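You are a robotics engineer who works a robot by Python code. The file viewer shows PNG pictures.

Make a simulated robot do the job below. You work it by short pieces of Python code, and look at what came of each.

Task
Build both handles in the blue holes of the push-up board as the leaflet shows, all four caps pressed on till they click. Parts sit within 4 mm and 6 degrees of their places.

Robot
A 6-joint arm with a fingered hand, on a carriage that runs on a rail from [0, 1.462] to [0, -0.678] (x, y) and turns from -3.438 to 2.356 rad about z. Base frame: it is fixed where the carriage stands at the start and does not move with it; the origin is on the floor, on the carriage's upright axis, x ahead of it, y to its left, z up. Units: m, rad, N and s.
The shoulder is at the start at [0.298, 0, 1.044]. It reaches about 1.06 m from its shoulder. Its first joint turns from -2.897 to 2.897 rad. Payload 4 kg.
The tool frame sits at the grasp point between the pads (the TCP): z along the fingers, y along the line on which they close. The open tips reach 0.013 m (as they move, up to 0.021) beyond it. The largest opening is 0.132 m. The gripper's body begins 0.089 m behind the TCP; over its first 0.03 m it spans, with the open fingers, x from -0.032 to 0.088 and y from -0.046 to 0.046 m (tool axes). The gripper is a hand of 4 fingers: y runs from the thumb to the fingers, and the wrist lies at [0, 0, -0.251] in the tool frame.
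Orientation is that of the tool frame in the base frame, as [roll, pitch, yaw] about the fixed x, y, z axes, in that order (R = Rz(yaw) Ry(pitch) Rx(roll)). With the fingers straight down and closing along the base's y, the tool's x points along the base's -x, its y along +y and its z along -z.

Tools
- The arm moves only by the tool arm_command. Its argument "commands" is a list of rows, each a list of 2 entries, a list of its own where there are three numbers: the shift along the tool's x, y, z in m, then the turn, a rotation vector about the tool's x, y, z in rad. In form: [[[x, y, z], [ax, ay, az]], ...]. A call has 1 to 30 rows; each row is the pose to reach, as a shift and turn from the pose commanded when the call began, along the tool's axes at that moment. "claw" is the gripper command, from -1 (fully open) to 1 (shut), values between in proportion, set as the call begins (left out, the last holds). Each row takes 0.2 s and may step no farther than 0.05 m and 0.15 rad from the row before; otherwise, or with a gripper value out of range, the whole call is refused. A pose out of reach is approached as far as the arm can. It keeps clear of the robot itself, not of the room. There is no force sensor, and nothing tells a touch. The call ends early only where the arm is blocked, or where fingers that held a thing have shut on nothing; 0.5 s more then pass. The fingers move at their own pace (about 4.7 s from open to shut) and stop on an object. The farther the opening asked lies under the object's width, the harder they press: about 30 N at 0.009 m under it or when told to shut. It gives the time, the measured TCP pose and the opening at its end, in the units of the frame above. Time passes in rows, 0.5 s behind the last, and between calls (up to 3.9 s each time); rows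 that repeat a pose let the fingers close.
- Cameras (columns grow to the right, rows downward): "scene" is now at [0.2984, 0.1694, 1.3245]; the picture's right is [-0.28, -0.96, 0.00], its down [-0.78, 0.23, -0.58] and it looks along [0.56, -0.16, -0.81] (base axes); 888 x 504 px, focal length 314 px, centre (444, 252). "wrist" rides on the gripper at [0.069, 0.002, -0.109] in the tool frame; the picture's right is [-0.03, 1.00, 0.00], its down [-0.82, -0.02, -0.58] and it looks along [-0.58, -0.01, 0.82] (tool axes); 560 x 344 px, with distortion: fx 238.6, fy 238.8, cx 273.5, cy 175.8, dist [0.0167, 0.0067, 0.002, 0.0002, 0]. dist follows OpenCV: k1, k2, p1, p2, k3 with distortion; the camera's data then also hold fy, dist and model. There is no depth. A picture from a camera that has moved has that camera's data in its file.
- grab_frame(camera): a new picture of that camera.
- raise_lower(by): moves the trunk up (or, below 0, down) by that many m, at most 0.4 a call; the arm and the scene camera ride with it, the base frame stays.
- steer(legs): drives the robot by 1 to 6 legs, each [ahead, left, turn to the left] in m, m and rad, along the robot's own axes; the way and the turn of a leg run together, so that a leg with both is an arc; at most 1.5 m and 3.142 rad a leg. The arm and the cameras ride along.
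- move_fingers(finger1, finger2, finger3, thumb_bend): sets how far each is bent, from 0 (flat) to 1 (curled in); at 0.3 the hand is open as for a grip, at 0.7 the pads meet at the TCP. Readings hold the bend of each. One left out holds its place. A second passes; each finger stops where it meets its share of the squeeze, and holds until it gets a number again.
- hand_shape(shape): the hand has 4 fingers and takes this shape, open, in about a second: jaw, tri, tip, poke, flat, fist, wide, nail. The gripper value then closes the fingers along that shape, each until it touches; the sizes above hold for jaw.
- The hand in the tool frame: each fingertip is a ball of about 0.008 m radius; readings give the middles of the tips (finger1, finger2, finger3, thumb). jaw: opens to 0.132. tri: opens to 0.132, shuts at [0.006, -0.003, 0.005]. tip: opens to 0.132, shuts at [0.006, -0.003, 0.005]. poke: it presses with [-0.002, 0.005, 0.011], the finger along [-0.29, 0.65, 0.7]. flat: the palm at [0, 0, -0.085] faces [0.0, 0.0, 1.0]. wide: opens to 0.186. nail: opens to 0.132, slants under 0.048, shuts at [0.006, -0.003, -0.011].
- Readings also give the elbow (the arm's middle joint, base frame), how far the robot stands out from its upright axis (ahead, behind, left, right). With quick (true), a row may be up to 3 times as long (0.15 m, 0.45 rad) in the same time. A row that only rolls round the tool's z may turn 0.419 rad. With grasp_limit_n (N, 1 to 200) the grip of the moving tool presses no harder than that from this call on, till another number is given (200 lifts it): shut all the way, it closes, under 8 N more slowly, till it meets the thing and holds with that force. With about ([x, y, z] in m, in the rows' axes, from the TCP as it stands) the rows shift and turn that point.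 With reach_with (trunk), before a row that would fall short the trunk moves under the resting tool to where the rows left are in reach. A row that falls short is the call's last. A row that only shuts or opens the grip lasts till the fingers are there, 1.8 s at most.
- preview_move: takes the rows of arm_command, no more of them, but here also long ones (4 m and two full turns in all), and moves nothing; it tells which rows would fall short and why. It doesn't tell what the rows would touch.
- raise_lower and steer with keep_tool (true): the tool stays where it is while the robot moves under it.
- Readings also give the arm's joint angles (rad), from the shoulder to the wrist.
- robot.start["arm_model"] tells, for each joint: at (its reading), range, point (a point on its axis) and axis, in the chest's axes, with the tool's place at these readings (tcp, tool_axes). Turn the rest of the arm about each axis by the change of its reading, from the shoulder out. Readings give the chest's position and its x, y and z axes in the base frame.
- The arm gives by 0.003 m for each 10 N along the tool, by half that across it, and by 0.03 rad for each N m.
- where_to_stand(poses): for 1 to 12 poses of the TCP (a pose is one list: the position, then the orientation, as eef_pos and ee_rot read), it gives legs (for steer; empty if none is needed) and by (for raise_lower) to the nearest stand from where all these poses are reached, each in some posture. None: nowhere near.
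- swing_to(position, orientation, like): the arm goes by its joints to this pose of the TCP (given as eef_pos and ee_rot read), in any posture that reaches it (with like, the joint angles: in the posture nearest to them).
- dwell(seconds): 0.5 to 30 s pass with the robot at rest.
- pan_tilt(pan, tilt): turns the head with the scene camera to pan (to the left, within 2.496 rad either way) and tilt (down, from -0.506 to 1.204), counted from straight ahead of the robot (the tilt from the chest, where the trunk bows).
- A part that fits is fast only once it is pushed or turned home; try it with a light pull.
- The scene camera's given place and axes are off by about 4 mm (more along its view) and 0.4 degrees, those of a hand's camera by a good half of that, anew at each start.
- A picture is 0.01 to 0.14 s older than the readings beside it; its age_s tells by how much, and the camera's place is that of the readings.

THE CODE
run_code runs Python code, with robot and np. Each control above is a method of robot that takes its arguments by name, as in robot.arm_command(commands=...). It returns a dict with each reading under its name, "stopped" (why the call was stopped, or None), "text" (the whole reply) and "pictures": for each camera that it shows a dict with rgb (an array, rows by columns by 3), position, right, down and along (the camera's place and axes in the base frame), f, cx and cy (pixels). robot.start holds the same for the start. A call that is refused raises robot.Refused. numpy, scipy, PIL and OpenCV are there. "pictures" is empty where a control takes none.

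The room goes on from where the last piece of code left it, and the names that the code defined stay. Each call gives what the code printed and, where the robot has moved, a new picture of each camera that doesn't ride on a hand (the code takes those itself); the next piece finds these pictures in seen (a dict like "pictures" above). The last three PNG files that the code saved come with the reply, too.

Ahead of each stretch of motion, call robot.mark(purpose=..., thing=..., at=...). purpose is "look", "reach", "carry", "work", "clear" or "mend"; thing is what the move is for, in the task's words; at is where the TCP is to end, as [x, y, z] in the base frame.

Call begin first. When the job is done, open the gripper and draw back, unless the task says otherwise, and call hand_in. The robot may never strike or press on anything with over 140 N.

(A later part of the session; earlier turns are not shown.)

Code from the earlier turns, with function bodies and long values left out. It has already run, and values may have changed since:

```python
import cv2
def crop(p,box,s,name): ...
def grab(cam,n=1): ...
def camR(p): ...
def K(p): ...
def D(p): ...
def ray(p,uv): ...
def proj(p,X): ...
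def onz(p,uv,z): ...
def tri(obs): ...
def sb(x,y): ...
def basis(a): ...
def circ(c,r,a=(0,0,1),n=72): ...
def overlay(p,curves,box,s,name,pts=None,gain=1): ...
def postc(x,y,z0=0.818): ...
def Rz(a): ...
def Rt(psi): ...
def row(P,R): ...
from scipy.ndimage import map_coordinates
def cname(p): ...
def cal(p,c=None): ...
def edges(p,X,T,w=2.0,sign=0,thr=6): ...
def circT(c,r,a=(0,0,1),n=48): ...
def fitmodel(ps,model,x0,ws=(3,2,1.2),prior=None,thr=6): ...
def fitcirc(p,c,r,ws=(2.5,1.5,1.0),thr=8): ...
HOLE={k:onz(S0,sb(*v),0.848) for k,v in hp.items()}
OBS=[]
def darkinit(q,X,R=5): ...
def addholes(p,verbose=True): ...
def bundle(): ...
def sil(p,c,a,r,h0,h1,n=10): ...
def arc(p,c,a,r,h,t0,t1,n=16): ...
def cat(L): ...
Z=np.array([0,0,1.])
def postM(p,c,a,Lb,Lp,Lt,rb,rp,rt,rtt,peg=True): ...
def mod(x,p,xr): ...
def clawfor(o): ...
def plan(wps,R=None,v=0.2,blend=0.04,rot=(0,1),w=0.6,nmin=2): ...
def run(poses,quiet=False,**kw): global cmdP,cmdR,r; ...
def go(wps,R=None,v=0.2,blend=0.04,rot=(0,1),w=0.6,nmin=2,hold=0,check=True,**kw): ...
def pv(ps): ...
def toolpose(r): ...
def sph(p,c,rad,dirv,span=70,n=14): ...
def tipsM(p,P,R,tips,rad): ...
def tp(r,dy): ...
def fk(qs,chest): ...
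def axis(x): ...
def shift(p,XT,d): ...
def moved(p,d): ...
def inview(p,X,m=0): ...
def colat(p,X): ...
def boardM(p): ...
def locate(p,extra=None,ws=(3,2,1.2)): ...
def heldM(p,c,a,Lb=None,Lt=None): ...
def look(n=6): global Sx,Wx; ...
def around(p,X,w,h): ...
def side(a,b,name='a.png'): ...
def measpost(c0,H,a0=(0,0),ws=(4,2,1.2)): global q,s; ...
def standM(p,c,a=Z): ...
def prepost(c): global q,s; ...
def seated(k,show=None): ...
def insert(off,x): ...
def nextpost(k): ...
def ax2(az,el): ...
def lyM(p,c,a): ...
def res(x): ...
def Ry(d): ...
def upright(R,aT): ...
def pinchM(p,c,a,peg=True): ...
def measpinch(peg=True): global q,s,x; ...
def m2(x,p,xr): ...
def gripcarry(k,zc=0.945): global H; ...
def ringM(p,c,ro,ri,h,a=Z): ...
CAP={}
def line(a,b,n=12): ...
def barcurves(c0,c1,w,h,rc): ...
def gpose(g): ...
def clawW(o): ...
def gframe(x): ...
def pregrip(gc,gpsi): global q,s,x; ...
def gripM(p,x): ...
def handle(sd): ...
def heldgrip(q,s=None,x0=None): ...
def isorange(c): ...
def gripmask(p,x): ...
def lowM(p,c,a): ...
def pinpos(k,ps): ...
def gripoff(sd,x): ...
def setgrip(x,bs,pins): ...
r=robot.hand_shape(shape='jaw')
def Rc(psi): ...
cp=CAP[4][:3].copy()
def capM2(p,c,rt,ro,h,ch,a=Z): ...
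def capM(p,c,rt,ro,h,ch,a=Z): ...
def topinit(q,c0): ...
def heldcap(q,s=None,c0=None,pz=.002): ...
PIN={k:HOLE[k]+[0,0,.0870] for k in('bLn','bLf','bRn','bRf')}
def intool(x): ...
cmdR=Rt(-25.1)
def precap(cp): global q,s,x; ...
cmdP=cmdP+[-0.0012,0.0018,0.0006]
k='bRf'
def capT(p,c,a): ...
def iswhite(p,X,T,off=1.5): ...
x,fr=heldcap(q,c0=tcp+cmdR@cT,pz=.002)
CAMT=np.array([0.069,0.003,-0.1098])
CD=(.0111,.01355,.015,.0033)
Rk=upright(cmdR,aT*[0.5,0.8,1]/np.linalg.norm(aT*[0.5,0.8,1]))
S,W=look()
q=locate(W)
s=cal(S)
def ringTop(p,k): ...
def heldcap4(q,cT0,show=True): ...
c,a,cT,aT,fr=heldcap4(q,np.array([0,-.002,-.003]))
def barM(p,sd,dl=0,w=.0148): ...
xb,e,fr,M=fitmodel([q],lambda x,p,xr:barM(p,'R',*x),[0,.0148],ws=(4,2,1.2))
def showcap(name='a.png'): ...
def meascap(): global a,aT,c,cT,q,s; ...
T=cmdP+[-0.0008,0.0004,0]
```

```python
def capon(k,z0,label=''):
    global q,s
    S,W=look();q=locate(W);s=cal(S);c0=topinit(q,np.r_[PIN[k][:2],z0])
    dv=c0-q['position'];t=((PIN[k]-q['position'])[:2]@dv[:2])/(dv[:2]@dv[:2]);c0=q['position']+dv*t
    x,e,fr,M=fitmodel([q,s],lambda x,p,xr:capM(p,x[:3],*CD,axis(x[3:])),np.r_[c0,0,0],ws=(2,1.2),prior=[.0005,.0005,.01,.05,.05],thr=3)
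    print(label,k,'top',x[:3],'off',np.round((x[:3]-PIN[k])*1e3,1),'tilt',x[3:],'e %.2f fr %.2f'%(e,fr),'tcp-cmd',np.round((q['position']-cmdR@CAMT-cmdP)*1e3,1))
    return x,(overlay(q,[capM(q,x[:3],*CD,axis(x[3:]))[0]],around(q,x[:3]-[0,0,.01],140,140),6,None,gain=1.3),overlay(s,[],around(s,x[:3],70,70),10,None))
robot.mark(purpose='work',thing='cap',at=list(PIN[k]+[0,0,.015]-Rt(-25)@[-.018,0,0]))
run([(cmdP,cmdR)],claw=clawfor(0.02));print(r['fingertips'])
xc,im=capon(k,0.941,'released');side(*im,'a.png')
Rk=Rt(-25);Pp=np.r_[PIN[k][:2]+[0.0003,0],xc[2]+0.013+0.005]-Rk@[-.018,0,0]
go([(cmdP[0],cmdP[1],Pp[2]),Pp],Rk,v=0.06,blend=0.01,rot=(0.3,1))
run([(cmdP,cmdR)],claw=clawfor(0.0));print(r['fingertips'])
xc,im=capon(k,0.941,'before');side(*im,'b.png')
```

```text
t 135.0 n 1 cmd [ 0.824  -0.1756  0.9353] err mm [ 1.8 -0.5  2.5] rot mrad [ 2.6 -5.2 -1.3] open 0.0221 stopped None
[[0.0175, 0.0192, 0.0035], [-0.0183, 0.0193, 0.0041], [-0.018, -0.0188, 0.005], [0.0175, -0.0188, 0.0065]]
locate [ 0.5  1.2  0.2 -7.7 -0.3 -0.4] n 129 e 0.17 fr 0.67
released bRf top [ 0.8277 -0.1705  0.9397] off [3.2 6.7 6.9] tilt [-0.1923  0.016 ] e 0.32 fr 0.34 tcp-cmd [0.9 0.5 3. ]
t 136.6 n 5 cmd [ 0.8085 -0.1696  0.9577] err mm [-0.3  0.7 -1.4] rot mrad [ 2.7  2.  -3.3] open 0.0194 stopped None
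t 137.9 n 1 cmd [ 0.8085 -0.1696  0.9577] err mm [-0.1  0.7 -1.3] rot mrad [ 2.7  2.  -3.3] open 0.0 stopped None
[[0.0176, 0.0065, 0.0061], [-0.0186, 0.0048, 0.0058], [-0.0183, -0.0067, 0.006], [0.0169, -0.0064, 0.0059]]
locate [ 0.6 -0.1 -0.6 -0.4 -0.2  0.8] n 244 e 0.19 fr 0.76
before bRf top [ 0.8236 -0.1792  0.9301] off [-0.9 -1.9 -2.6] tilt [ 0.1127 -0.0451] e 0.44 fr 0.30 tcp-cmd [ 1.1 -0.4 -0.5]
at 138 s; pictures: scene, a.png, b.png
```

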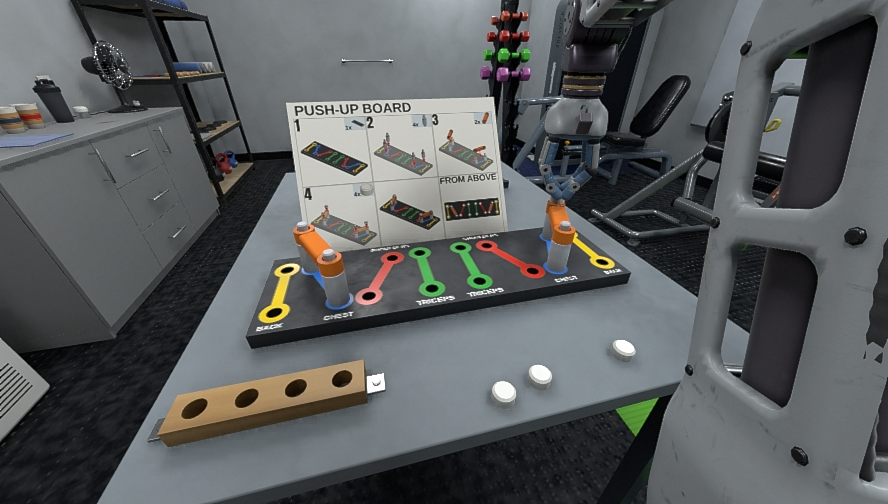

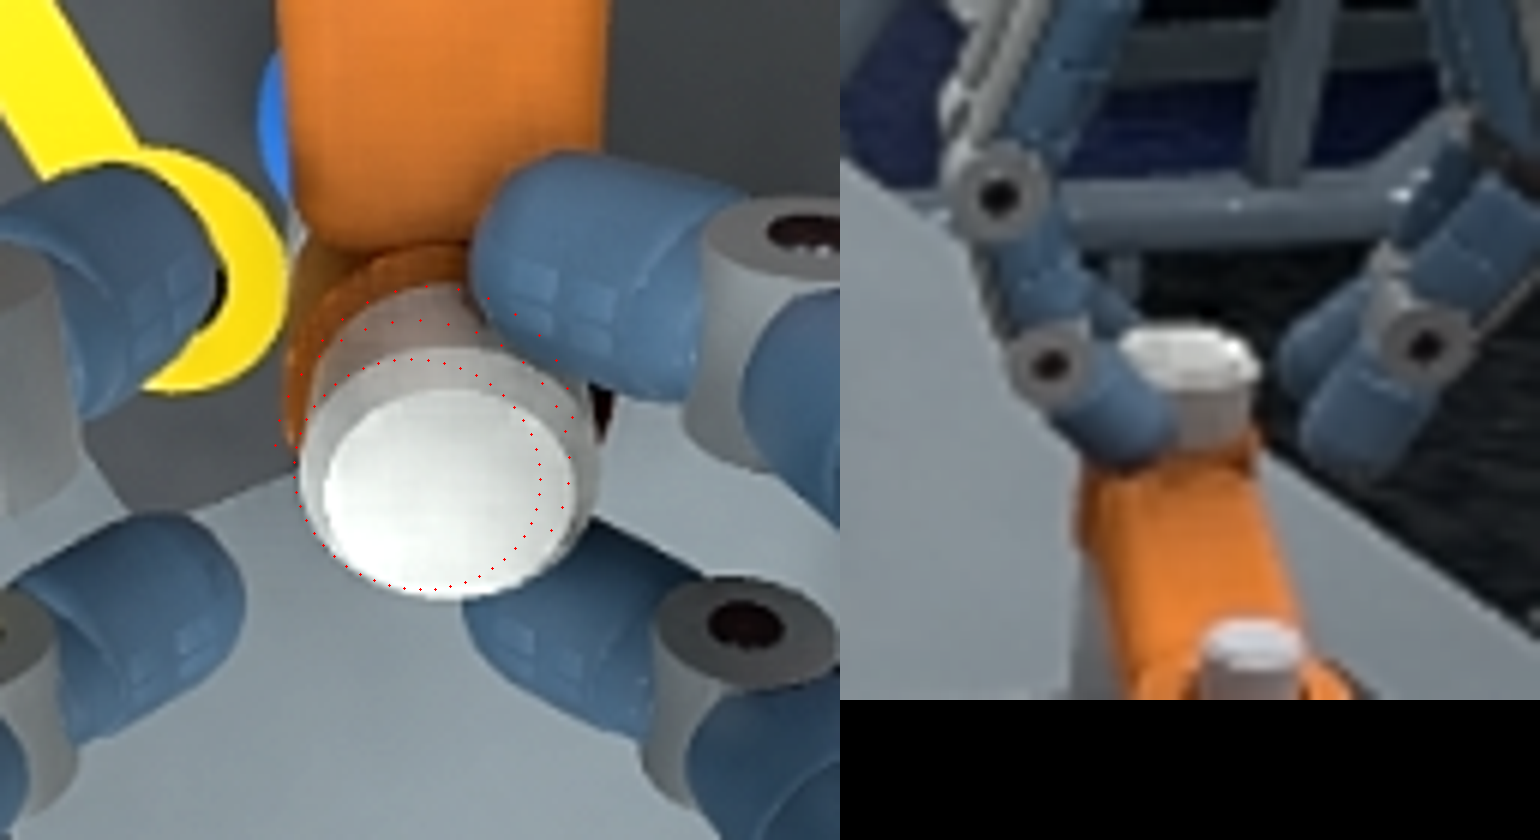

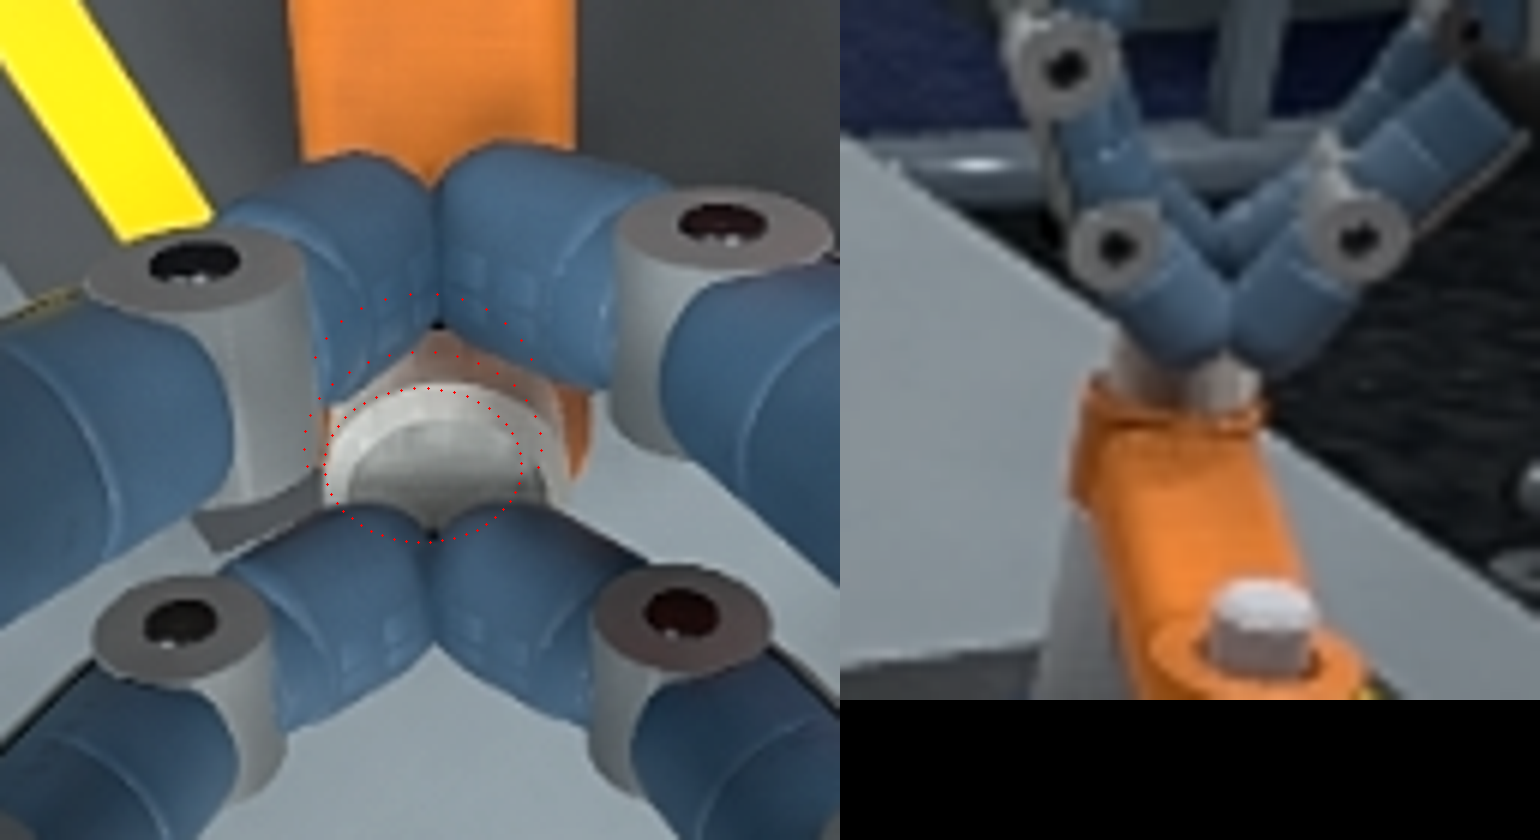

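```python
def checkboard(S):
    n=len(OBS);addholes(S);del OBS[n:]
checkboard(Sx)
def gradimg(p):
    g=cv2.GaussianBlur(p['f32'],(0,0),0.7);gy,gx=np.gradient(g,axis=(0,1));return gx,gy
def score(p,G,X,T):
    uv=proj(p,X);t=proj(p,X+1e-4*T)-uv;t/=np.linalg.norm(t,axis=1)[:,None];co=[uv[:,1]-.5,uv[:,0]-.5]
    e=np.stack([map_coordinates(G[0][...,j],co,order=1)*t[:,1]-map_coordinates(G[1][...,j],co,order=1)*t[:,0] for j in range(3)],1)
    return np.minimum(np.linalg.norm(e,axis=1),10).mean()
def capfit(k,q,s,label='',use_s=True):
    G=gradimg(q);best=max((score(q,G,*capM(q,PIN[k]+[dx,dy,dz],*CD)),dx,dy,dz) for dx in np.arange(-.002,.0021,.001) for dy in np.arange(-.002,.0021,.001) for dz in np.arange(0,.016,.001))
    x,e,fr,M=fitmodel([q,s] if use_s else [q],lambda x,p,xr:capM(p,x[:3],*CD,axis(x[3:])),np.r_[PIN[k]+best[1:],0,0],ws=(1.5,1.0),prior=[.001,.001,.01,.03,.03],thr=3)
    dv=x[:3]-q['position'];t=((PIN[k]-q['position'])[:2]@dv[:2])/(dv[:2]@dv[:2]);zc=(q['position']+dv*t)[2]
    print(label,k,'top',x[:3],'off',np.round((x[:3]-PIN[k])*1e3,1),'z if on axis %.4f'%zc,'tilt',x[3:],'e %.2f fr %.2f'%(e,fr),'tcp-cmd',np.round((q['position']-cmdR@CAMT-cmdP)*1e3,1))
    return x,(overlay(q,[capM(q,x[:3],*CD,axis(x[3:]))[0]],around(q,PIN[k],140,140),6,None,gain=1.3),overlay(s,[],around(s,PIN[k],70,70),10,None))
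def capon(k,label=''):
    global q,s
    S,W=look();q=locate(W);s=cal(S);return capfit(k,q,s,label)
xc,im=capon(k,'before');side(*im)
```

```text
yLf [-0.1  0.1] r10.1; yLn [-0.1  0.3] r10.3; rLn [-0.1  0.1] r10.1; rLf [-0.   0.1] r9.8; gLf [0.1 0.2] r9.9; gLn [-0.   0.2] r9.9; gRf [0.  0.1] r9.9; gRn [-0.   0.1] r10.0; rRf [-0. -0.] r9.7; rRn [0.  0.1] r9.7; yRn [0.1 0. ] r10.0
locate [ 0.6 -0.1 -0.6 -0.5 -0.2  0.9] n 244 e 0.19 fr 0.77
before bRf top [ 0.8263 -0.1775  0.9348] off [ 1.8 -0.2  2. ] z if on axis 0.9374 tilt [ 0.0412 -0.018 ] e 0.19 fr 0.42 tcp-cmd [ 1.2 -0.4 -0.5]
at 138 s; pictures: a.png
```

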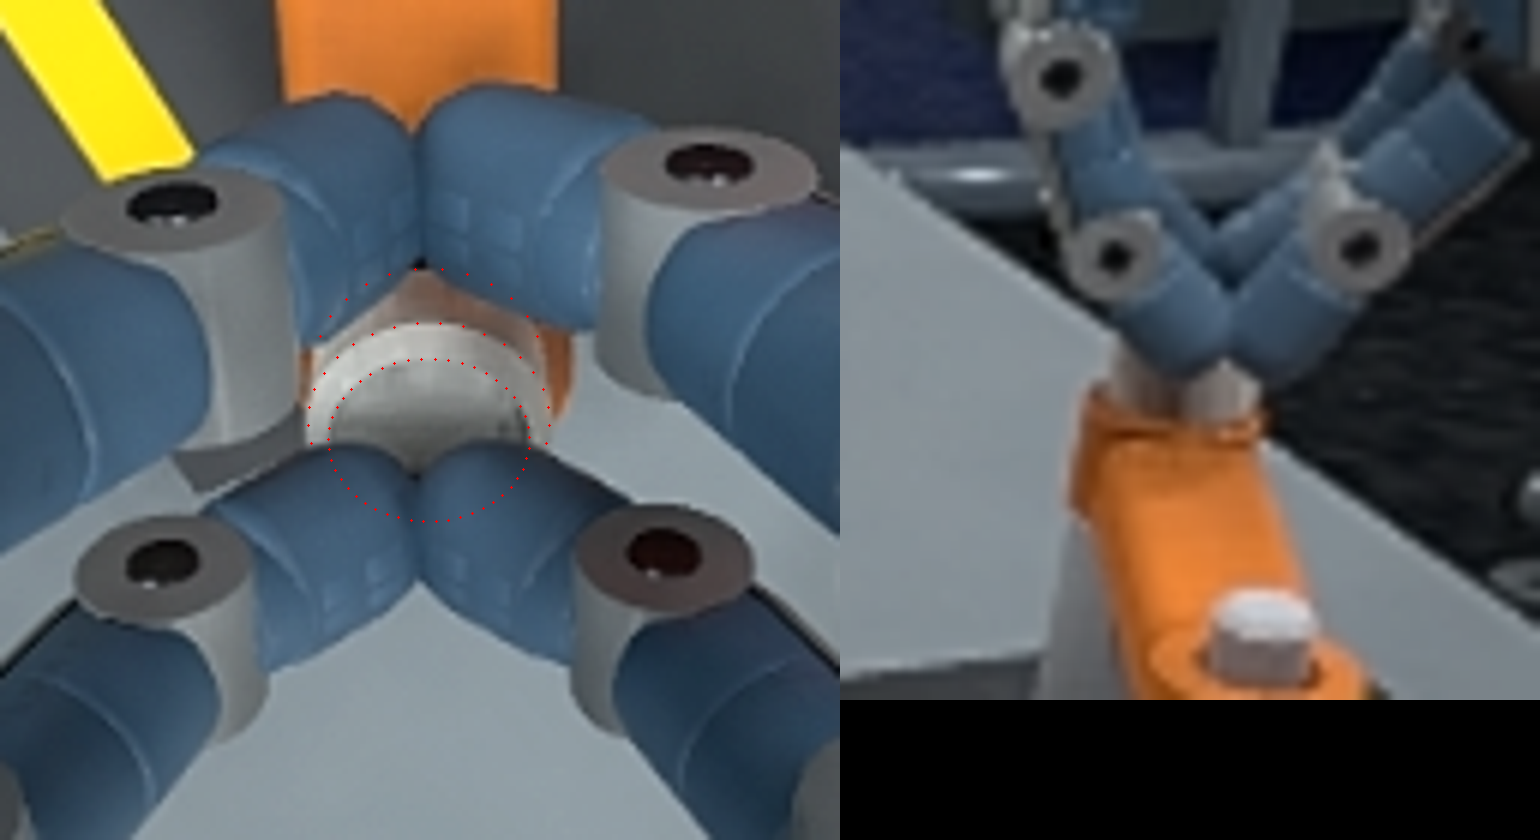

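```python
Sbefore,Wbefore,qbefore=Sx,Wx,q
Pp=cmdP.copy()
go([Pp-[0,0,0.021]],v=0.02);print(r['fingertips'],r['bend'])
xc,im=capon(k,'pressed');side(*im)
```

```text
t 140.5 n 8 cmd [ 0.8085 -0.1696  0.9367] err mm [ 1.  -0.3 13.5] rot mrad [-11.2 -20.2  -3.3] open 0.0023 stopped None
[[0.0181, 0.0058, 0.0051], [-0.0183, 0.0052, 0.0033], [-0.0175, -0.0078, 0.0034], [0.0186, -0.0074, 0.0036]] [0.71, 0.72, 0.71, 0.7]
locate [ 0.5 -0.3 -1.  -0.2 -0.3 -0. ] n 227 e 0.19 fr 0.76
pressed bRf top [ 0.826  -0.1779  0.9349] off [ 1.6 -0.7  2.1] z if on axis 0.9372 tilt [ 0.0309 -0.0185] e 0.19 fr 0.46 tcp-cmd [-1.9  0.5 12.3]
at 141 s; pictures: scene, a.png
```

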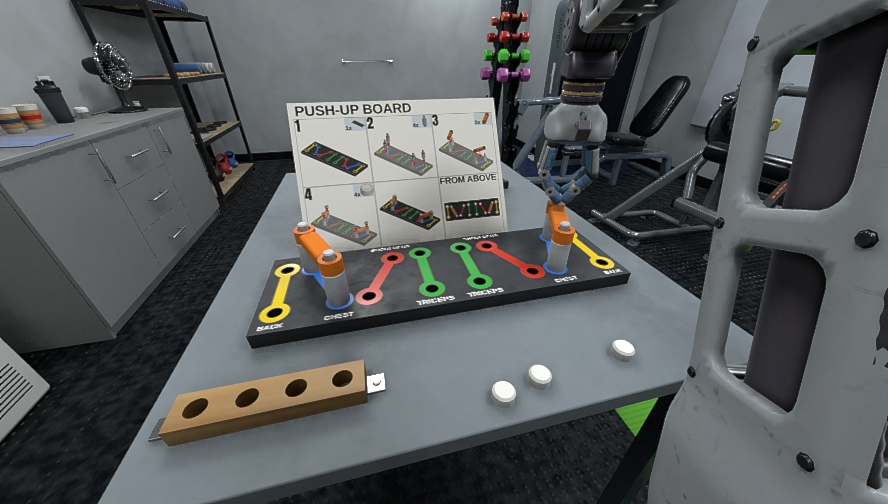

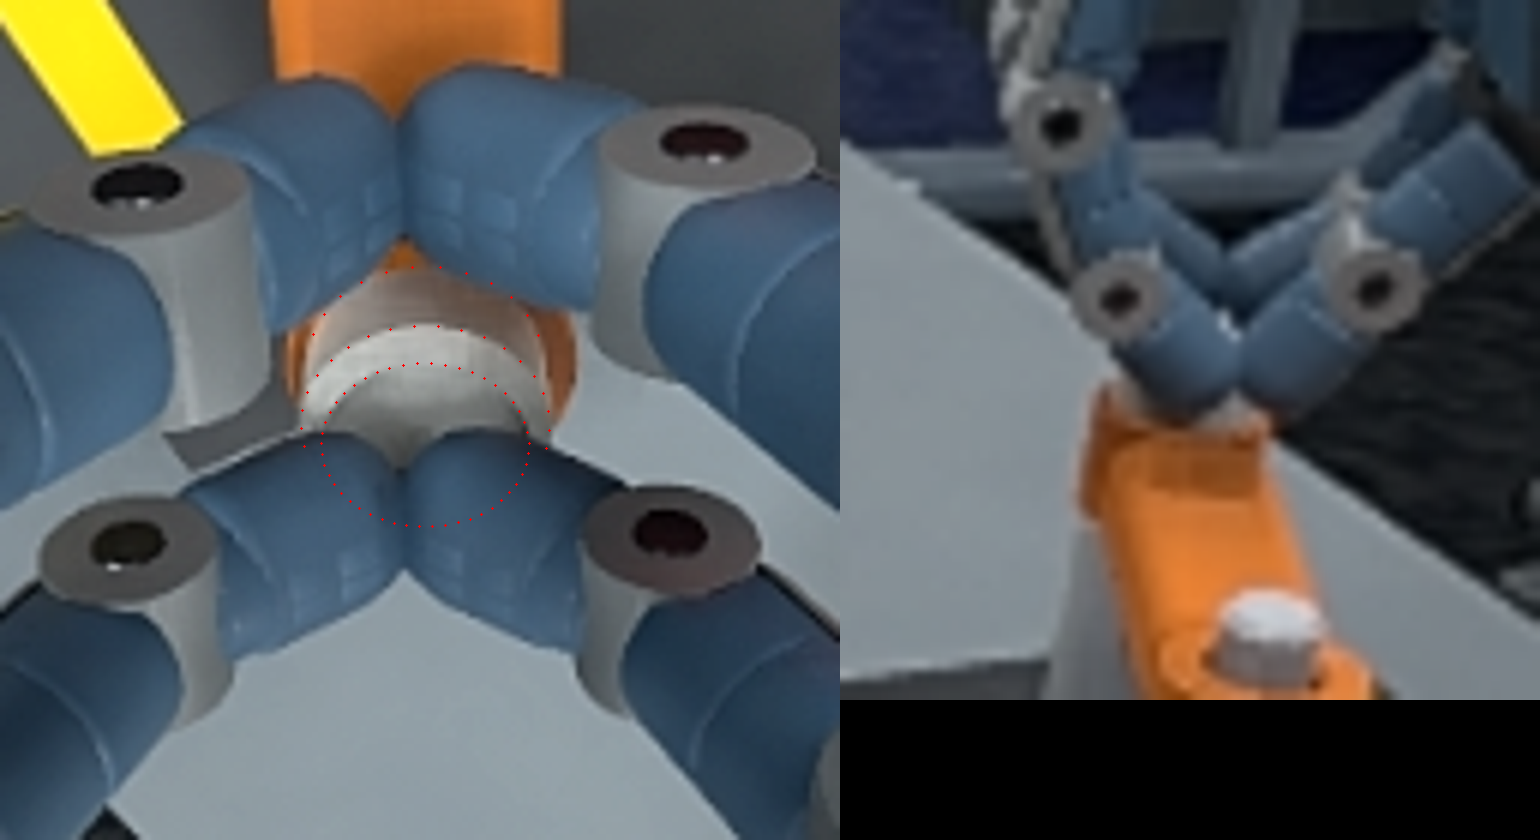

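```python
def pulltest():
    global r
    go([(Pp[0],Pp[1],0.9545)],v=0.05)
    run([(cmdP,cmdR)],claw=clawfor(0.038),grasp_limit_n=10)
    go([(Pp[0],Pp[1],0.9385)],v=0.05)
    x0,im0=capon(k,'free')
    r=robot.move_fingers(finger2=0.68,finger3=0.68);print(r['fingertips'])
    go([cmdP+[0,0,0.005]],v=0.02);print(r['fingertips'])
    x1,im1=capon(k,'pulled')
    side(*im0,'a.png');side(*im1,'b.png')
pulltest()
```

```text
t 141.3 n 2 cmd [ 0.8085 -0.1696  0.9545] err mm [ 0.6 -0.4 -1.2] rot mrad [-0.5 -2.  -2.3] open 0.0008 stopped None
t 142.6 n 1 cmd [ 0.8085 -0.1696  0.9545] err mm [ 0.6 -0.3 -1.2] rot mrad [ 0.4 -0.2 -2.3] open 0.0401 stopped None
t 143.4 n 2 cmd [ 0.8085 -0.1696  0.9385] err mm [ 0.3 -1.6 -1.9] rot mrad [ 0.4 -0.2 -2.3] open 0.0386 stopped None
locate [-0.  -0.6 -0.5 -0.6 -0.2  0.5] n 278 e 0.21 fr 0.72
free bRf top [ 0.8243 -0.1767  0.938 ] off [-0.2  0.5  5.2] z if on axis 0.9376 tilt [ 0.0088 -0.0012] e 0.12 fr 0.90 tcp-cmd [ 0.  -1.4 -0.6]
[[0.0185, 0.0267, 0.0052], [-0.0183, 0.0197, 0.006], [-0.0181, -0.0187, 0.0073], [0.0183, -0.0267, 0.0049]]
t 145.6 n 2 cmd [ 0.8085 -0.1696  0.9435] err mm [ 0.7 -0.4 -1.7] rot mrad [-0.1  1.2 -4.3] open 0.0395 stopped None
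[[0.0185, 0.0267, 0.0052], [-0.0183, 0.0197, 0.006], [-0.0181, -0.0187, 0.0073], [0.0183, -0.0267, 0.0049]]
locate [ 1.3 -1.  -0.4 -1.2 -0.2 -0.2] n 300 e 0.20 fr 0.74
pulled bRf top [ 0.8237 -0.1785  0.9418] off [-0.8 -1.3  9. ] z if on axis 0.9416 tilt [-0.0088 -0.0049] e 0.11 fr 0.92 tcp-cmd [ 0.5 -1.5 -1.1]
at 146 s; pictures: scene, a.png, b.png
```

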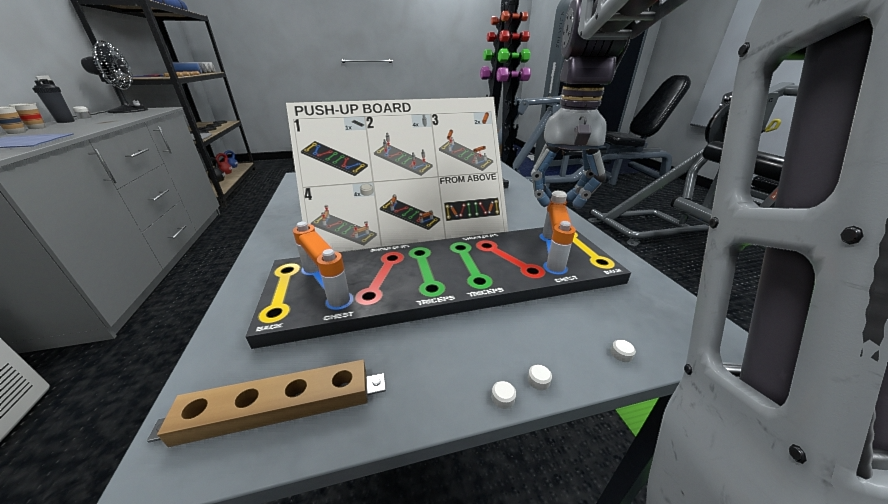

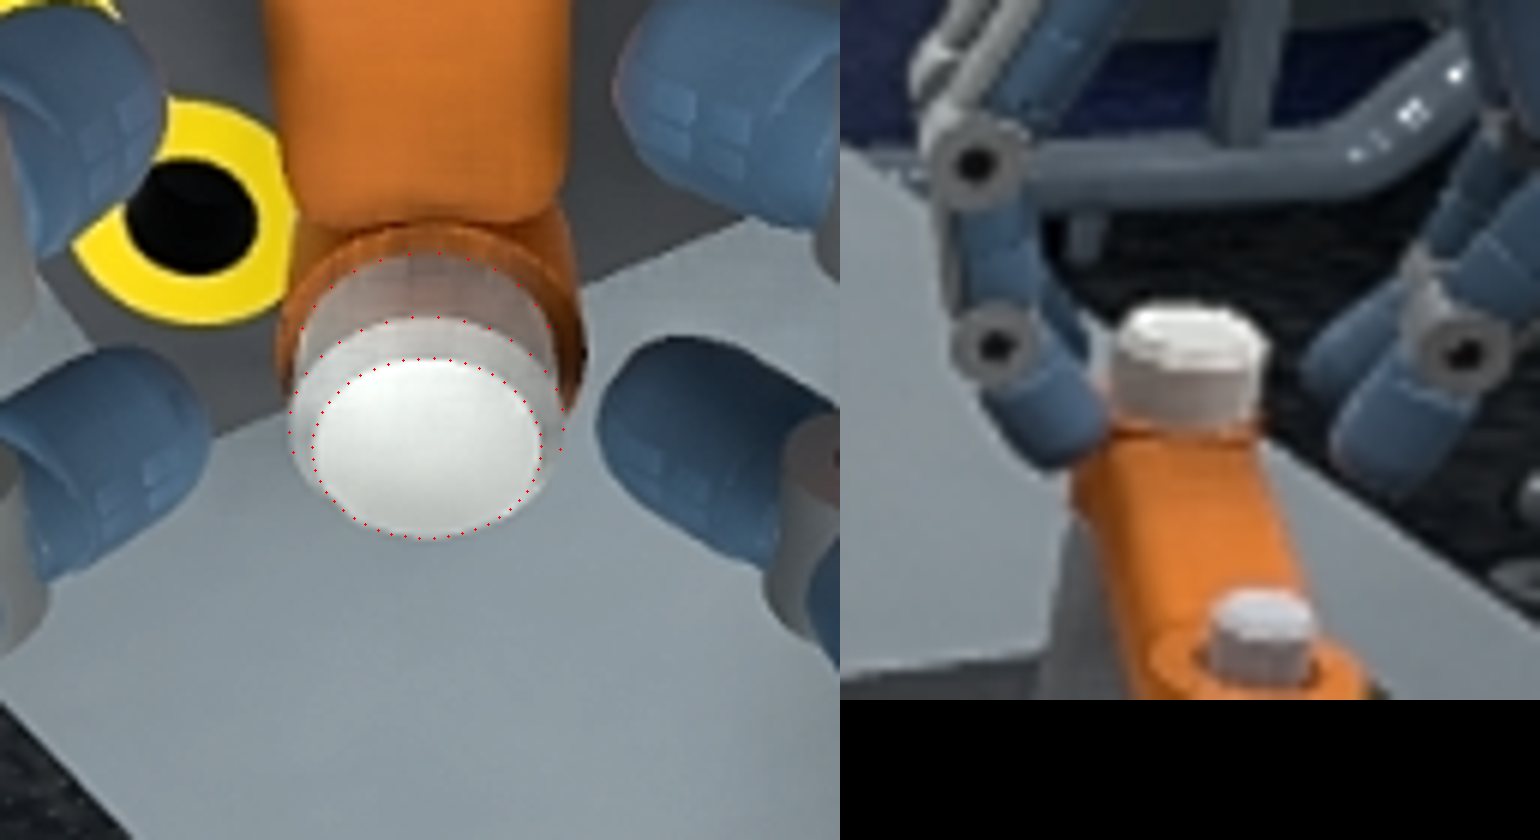

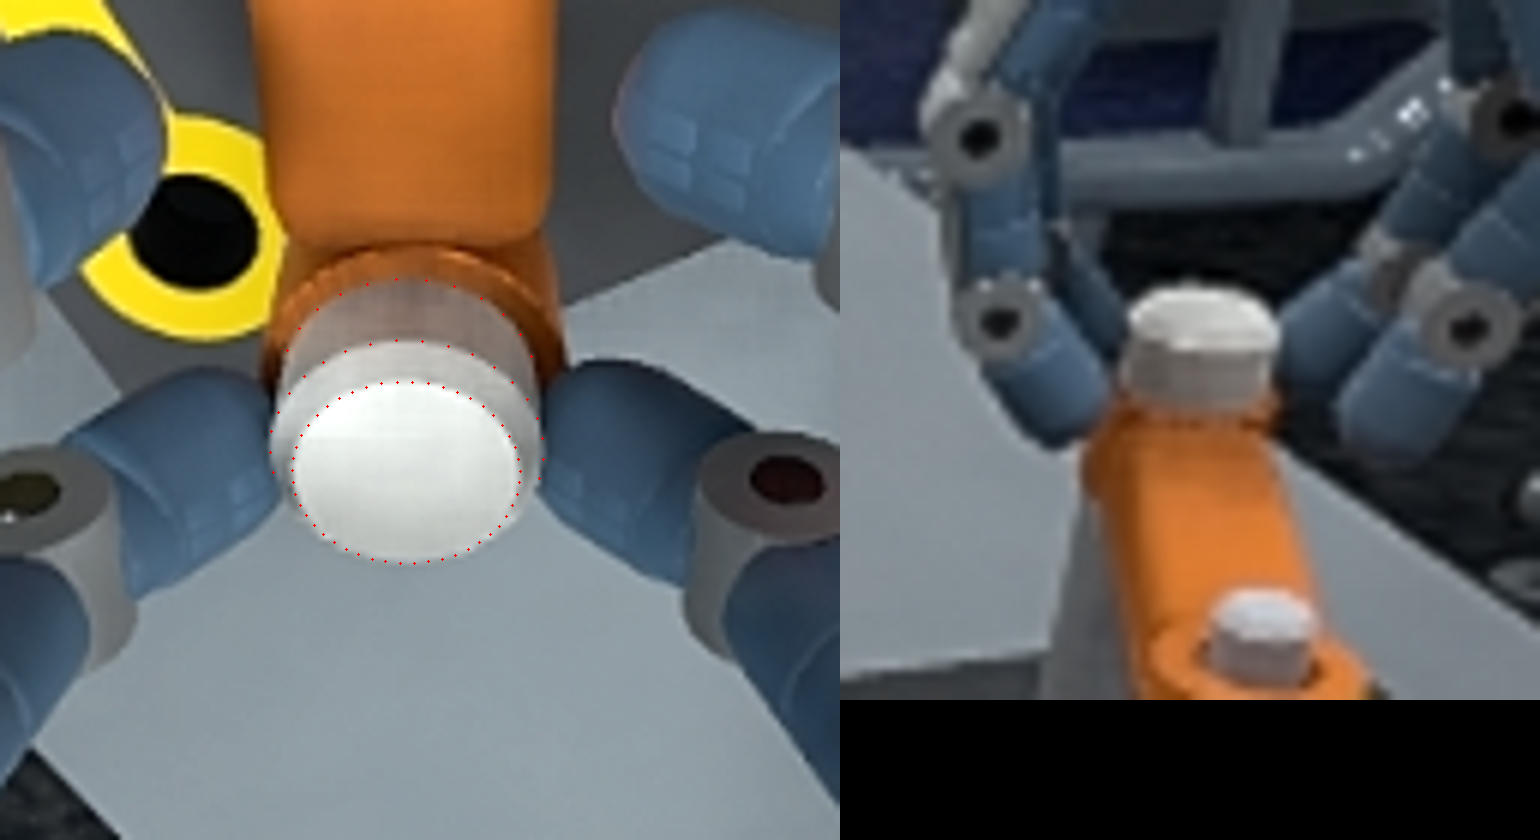

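```python
def gapfit(q,s,xc):
    def m(x,p,xr):
        c=x[:3];a=axis(x[3:5]);cr=c+[x[6],x[7],0]
        L=[capM(p,c,*CD,a),arc(p,cr,a,.0161,-.015-x[5],-95,95,40)]
        if cname(p)=='wrist':L+=[arc(p,cr,a,.0161,-.015-x[5]-x[8],55,85,6),arc(p,cr,a,.0161,-.015-x[5]-x[8],-85,-55,6)]
        return cat(L)
    x,e,fr,M=fitmodel([q,s],m,np.r_[xc,.0007,0,0,.022],ws=(2,1.2),prior=[.001,.001,.01,.03,.03,.005,.0003,.0003,.001],thr=3);print('gap mm',x[5]*1e3,x,e,fr)
    return x,m
xc,im=capfit(k,q,s);xg,m=gapfit(q,s,xc)
side(overlay(q,[m(xg,q,xg)[0]],around(q,PIN[k],90,90),10,None,gain=1.3),overlay(s,[m(xg,s,xg)[0]],around(s,PIN[k]-[0,0,.03],70,90),10,None))
def endpull():
    go([cmdP-[0,0,0.005]],v=0.02)
    robot.mark(purpose='clear',thing='cap',at=[cmdP[0],cmdP[1],0.98])
    run([(cmdP,cmdR)],claw=clawfor(0.036))
endpull()
xc,im=capon(k,'after');side(*im,'b.png');gapfit(q,s,xc)
```

```text
bRf top [ 0.8237 -0.1785  0.9418] off [-0.8 -1.3  9. ] z if on axis 0.9416 tilt [-0.0088 -0.0049] e 0.11 fr 0.92 tcp-cmd [ 0.5 -1.5 -1.1]
gap mm 0.20918023624971363 [ 0.8237 -0.1785  0.9418 -0.0114 -0.0095  0.0002 -0.0007  0.0009  0.0217] 0.15434424974821065 0.7658730158730159
t 146.3 n 2 cmd [ 0.8085 -0.1696  0.9385] err mm [ 1.2 -0.9 -0.4] rot mrad [-1.  -0.7 -4.3] open 0.0395 stopped None
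t 147.6 n 1 cmd [ 0.8085 -0.1696  0.9385] err mm [ 1.  -0.9 -0.3] rot mrad [-1.  -0.7 -4.3] open 0.0354 stopped None
locate [-0.4 -0.2 -0.4 -0.8 -0.1  0.1] n 301 e 0.22 fr 0.73
after bRf top [ 0.8248 -0.1783  0.9379] off [ 0.3 -1.1  5.2] z if on axis 0.9389 tilt [ 0.0052 -0.0009] e 0.14 fr 0.91 tcp-cmd [ 0.5 -1.5 -0. ]
gap mm -1.223793385395055 [ 0.8248 -0.1783  0.9379  0.0026 -0.0042 -0.0012 -0.0012  0.0012  0.0216] 0.1668569281891838 0.8055555555555556
at 148 s; pictures: scene, a.png, b.png
```

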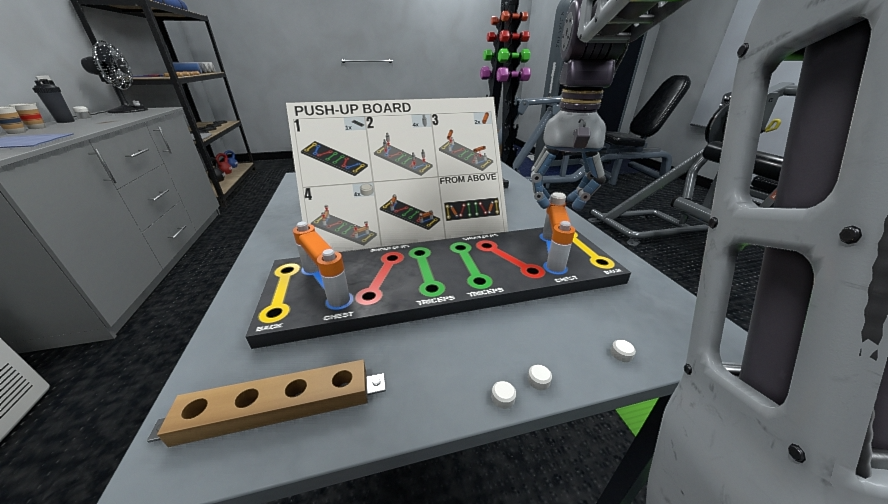

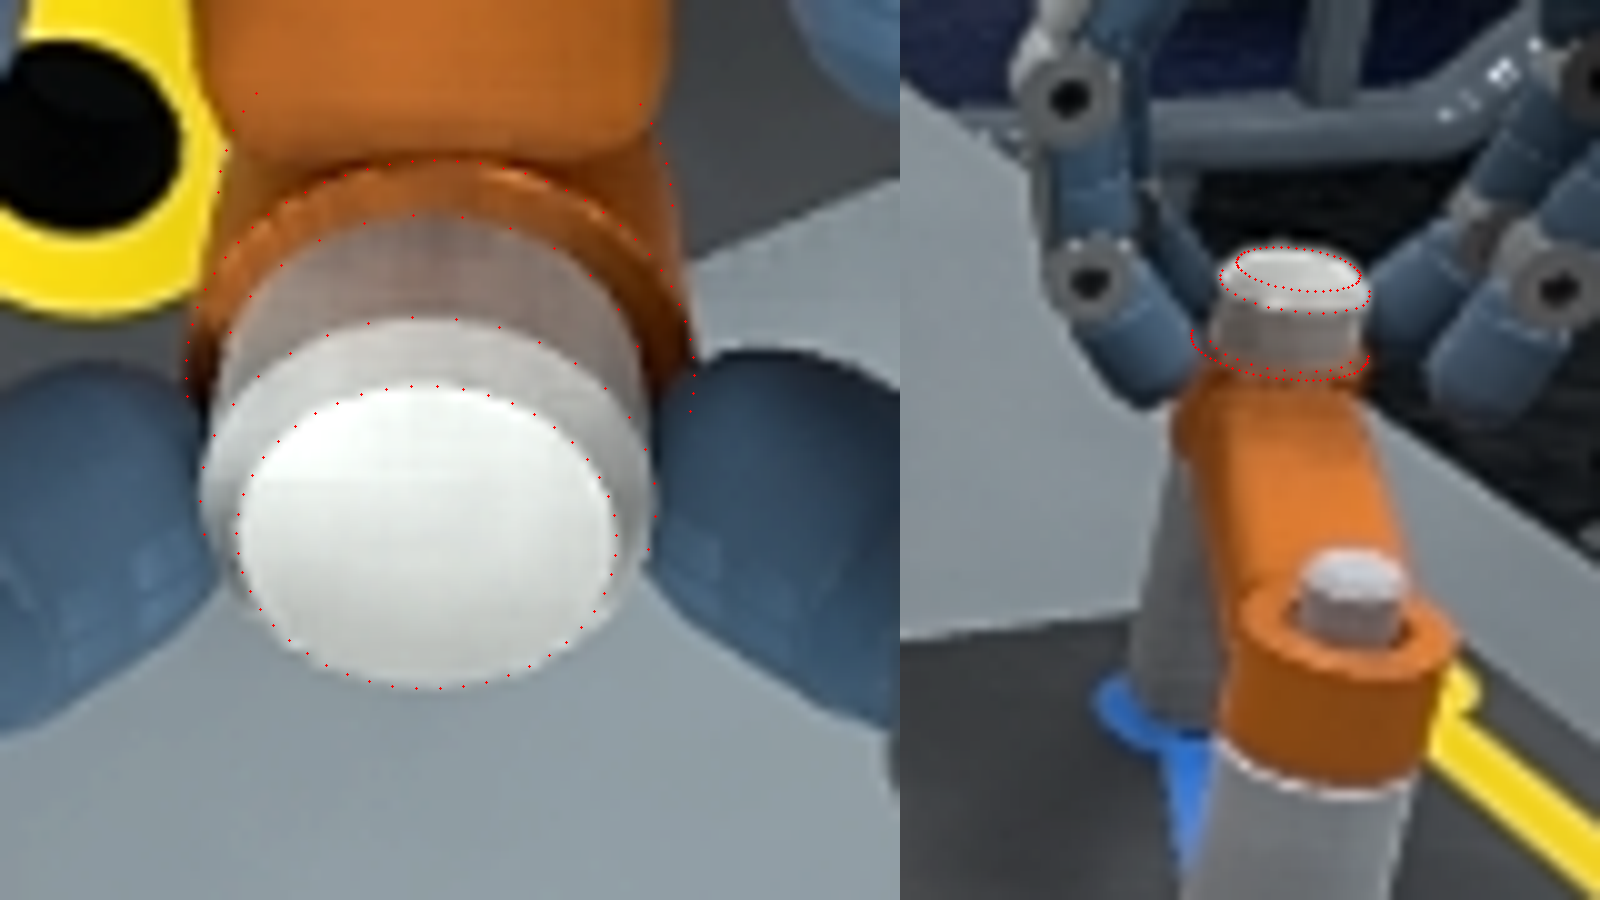

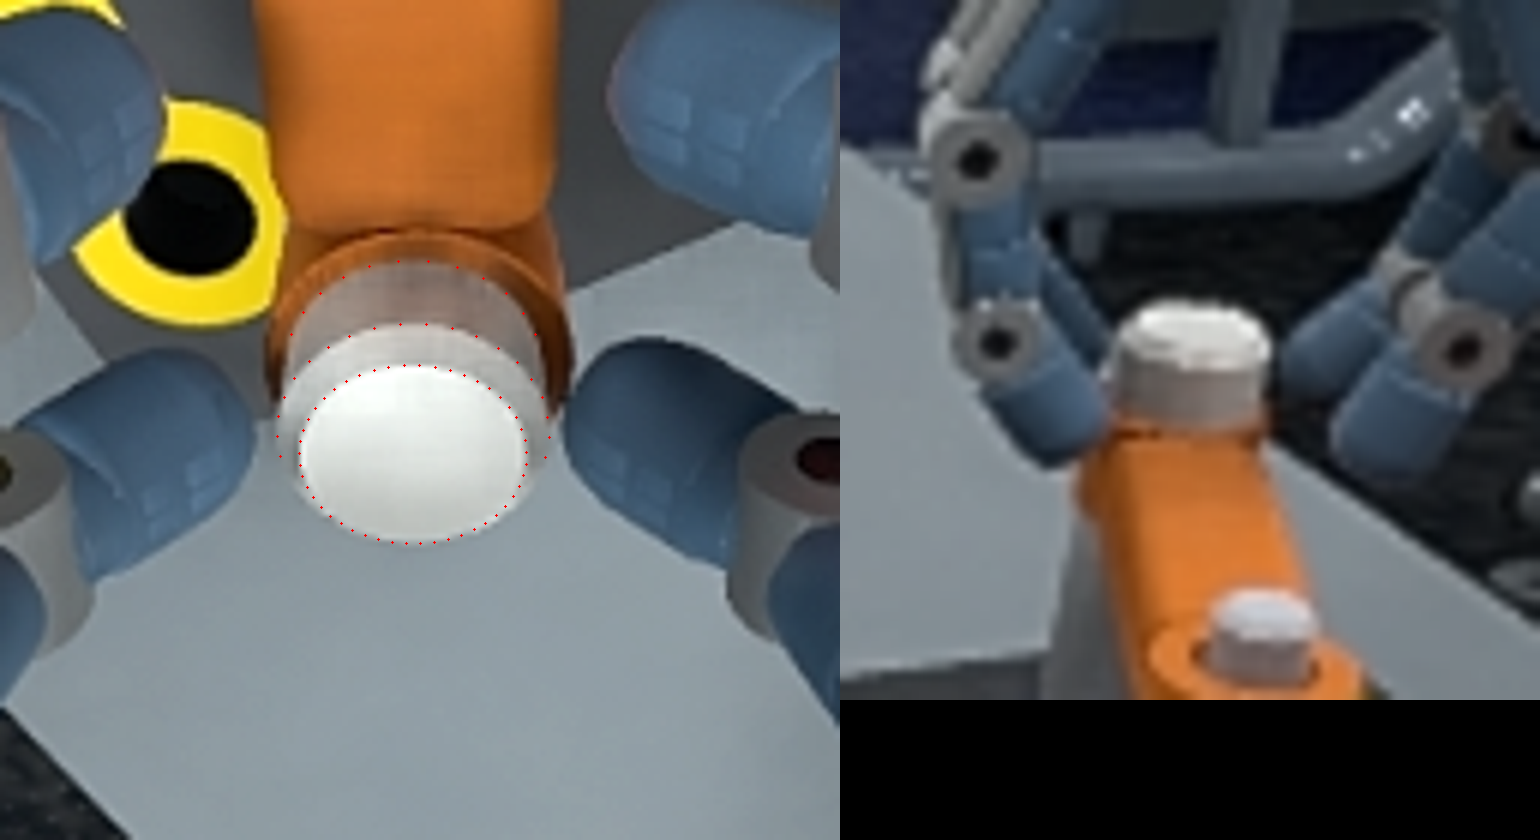

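```python
cmdP=cmdP+[0.0003,-0.0012,-0.0003]
def precap(cp):
    global q,s,x
    S,W=look();q=cal(W);s=cal(S);cp=topinit(q,np.r_[cp[:2],0.835])
    tcp=q['position']-cmdR@CAMT
    x,e,fr,M=fitmodel([q],lambda x,p,xr:capM(p,x,*CD),cp,ws=(2,1.2),prior=[.01,.01,.0001],thr=3)
    d=x-tcp;print(x,'cap top - tcp',np.round(d*1e3,1),'e %.2f fr %.2f'%(e,fr),'tcp-cmd',np.round((tcp-cmdP)*1e3,1))
    side(overlay(q,[capM(q,x,*CD)[0]],(170,60,380,245),4,None),overlay(s,[],around(s,cp,110,110),6,None));return d
def reachcap(n,psi):
    global cp
    cp=CAP[n][:3].copy();robot.mark(purpose='reach',thing='cap',at=[cp[0],cp[1],0.8345])
    go([(cmdP[0],cmdP[1],0.99),(cp[0]+0.03,cp[1],0.965),(cp[0],cp[1],0.89),(cp[0],cp[1],0.846)],Rt(psi),v=0.18,blend=0.04,claw=clawfor(0.034),rot=(0.1,0.8))
    return precap(cp)
d=reachcap(3,-25)
```

```text
t 150.6 n 13 cmd [ 0.553  -0.1325  0.846 ] err mm [ 0.8  1.5 -2.3] rot mrad [-0.1  1.2 -4.3] open 0.0332 stopped None
[ 0.5531 -0.1318  0.8369] cap top - tcp [-1.3 -1.  -9.2] e 0.13 fr 0.80 tcp-cmd [1.4 1.6 0.1]
at 151 s; pictures: scene, a.png
```

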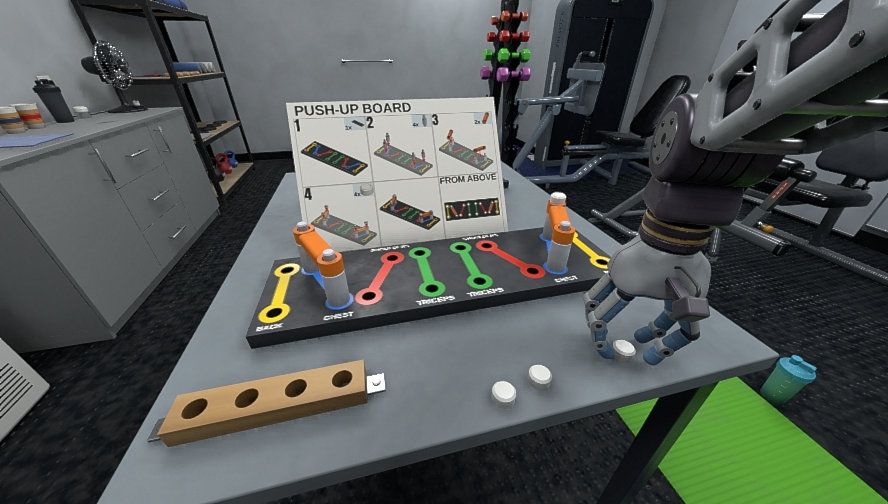

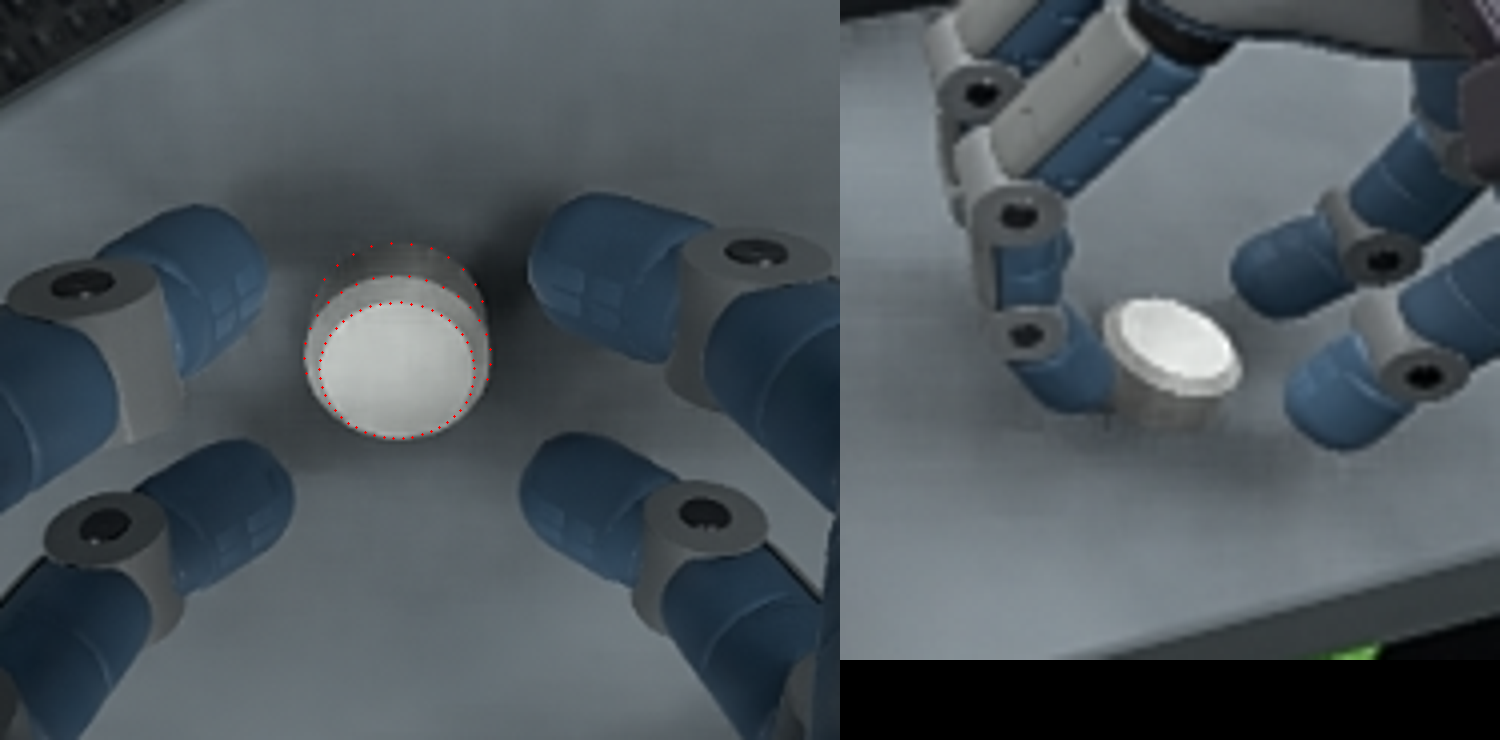

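```python
def takecap(d,dz):
    global q,s,c,a,cT,aT
    go([cmdP+[d[0]*.8,d[1]*.8,dz]],v=0.03,claw=clawfor(0.024))
    run([(cmdP,cmdR)],claw=0.985,grasp_limit_n=10);print(r['fingertips']);assert r['opening']<0.008
    q=cal(grab('wrist',4));c,a,cT,aT,fr=heldcap4(q,np.array([0,0,-.002]))
    robot.mark(purpose='carry',thing='cap',at=list(PIN[k]+[0,0,.003]))
    go([cmdP+[0,0,0.02]],v=0.05);print(r['fingertips'])
    S,W=look();q=cal(W);s=cal(S);c,a,cT,aT,fr=heldcap4(q,cT);showcap()
k='bRn';takecap(d,-0.0095)
```

```text
t 151.6 n 2 cmd [ 0.552  -0.1333  0.8365] err mm [ 1.3  1.5 -0.7] rot mrad [-1.  -0.7 -4.3] open 0.0242 stopped None
t 153.4 n 1 cmd [ 0.552  -0.1333  0.8365] err mm [ 1.3  1.5 -0.7] rot mrad [-0.1  1.2 -4.3] open 0.0009 stopped None
[[0.0184, 0.0048, 0.0034], [-0.0179, 0.0062, 0.0045], [-0.0184, -0.0063, 0.004], [0.0192, -0.0063, 0.0039]]
cap in tool [-0.     -0.0008 -0.0014 -0.0142 -0.0089] world [ 0.5515 -0.1339  0.8388] [ 0.0091 -0.0141  0.9999] e 0.15 fr 0.83
t 154.6 n 4 cmd [ 0.552  -0.1333  0.8565] err mm [ 1.   0.8 -0.9] rot mrad [-1.  -0.7 -4.3] open 0.0009 stopped None
[[0.0184, 0.0048, 0.0034], [-0.0179, 0.0062, 0.0045], [-0.0184, -0.0063, 0.004], [0.0192, -0.0063, 0.0039]]
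cap in tool [-0.     -0.0013 -0.0014 -0.0172 -0.0088] world [ 0.551  -0.1351  0.8581] [ 0.0119 -0.0153  0.9998] e 0.14 fr 0.84
at 155 s; pictures: scene, a.png
```

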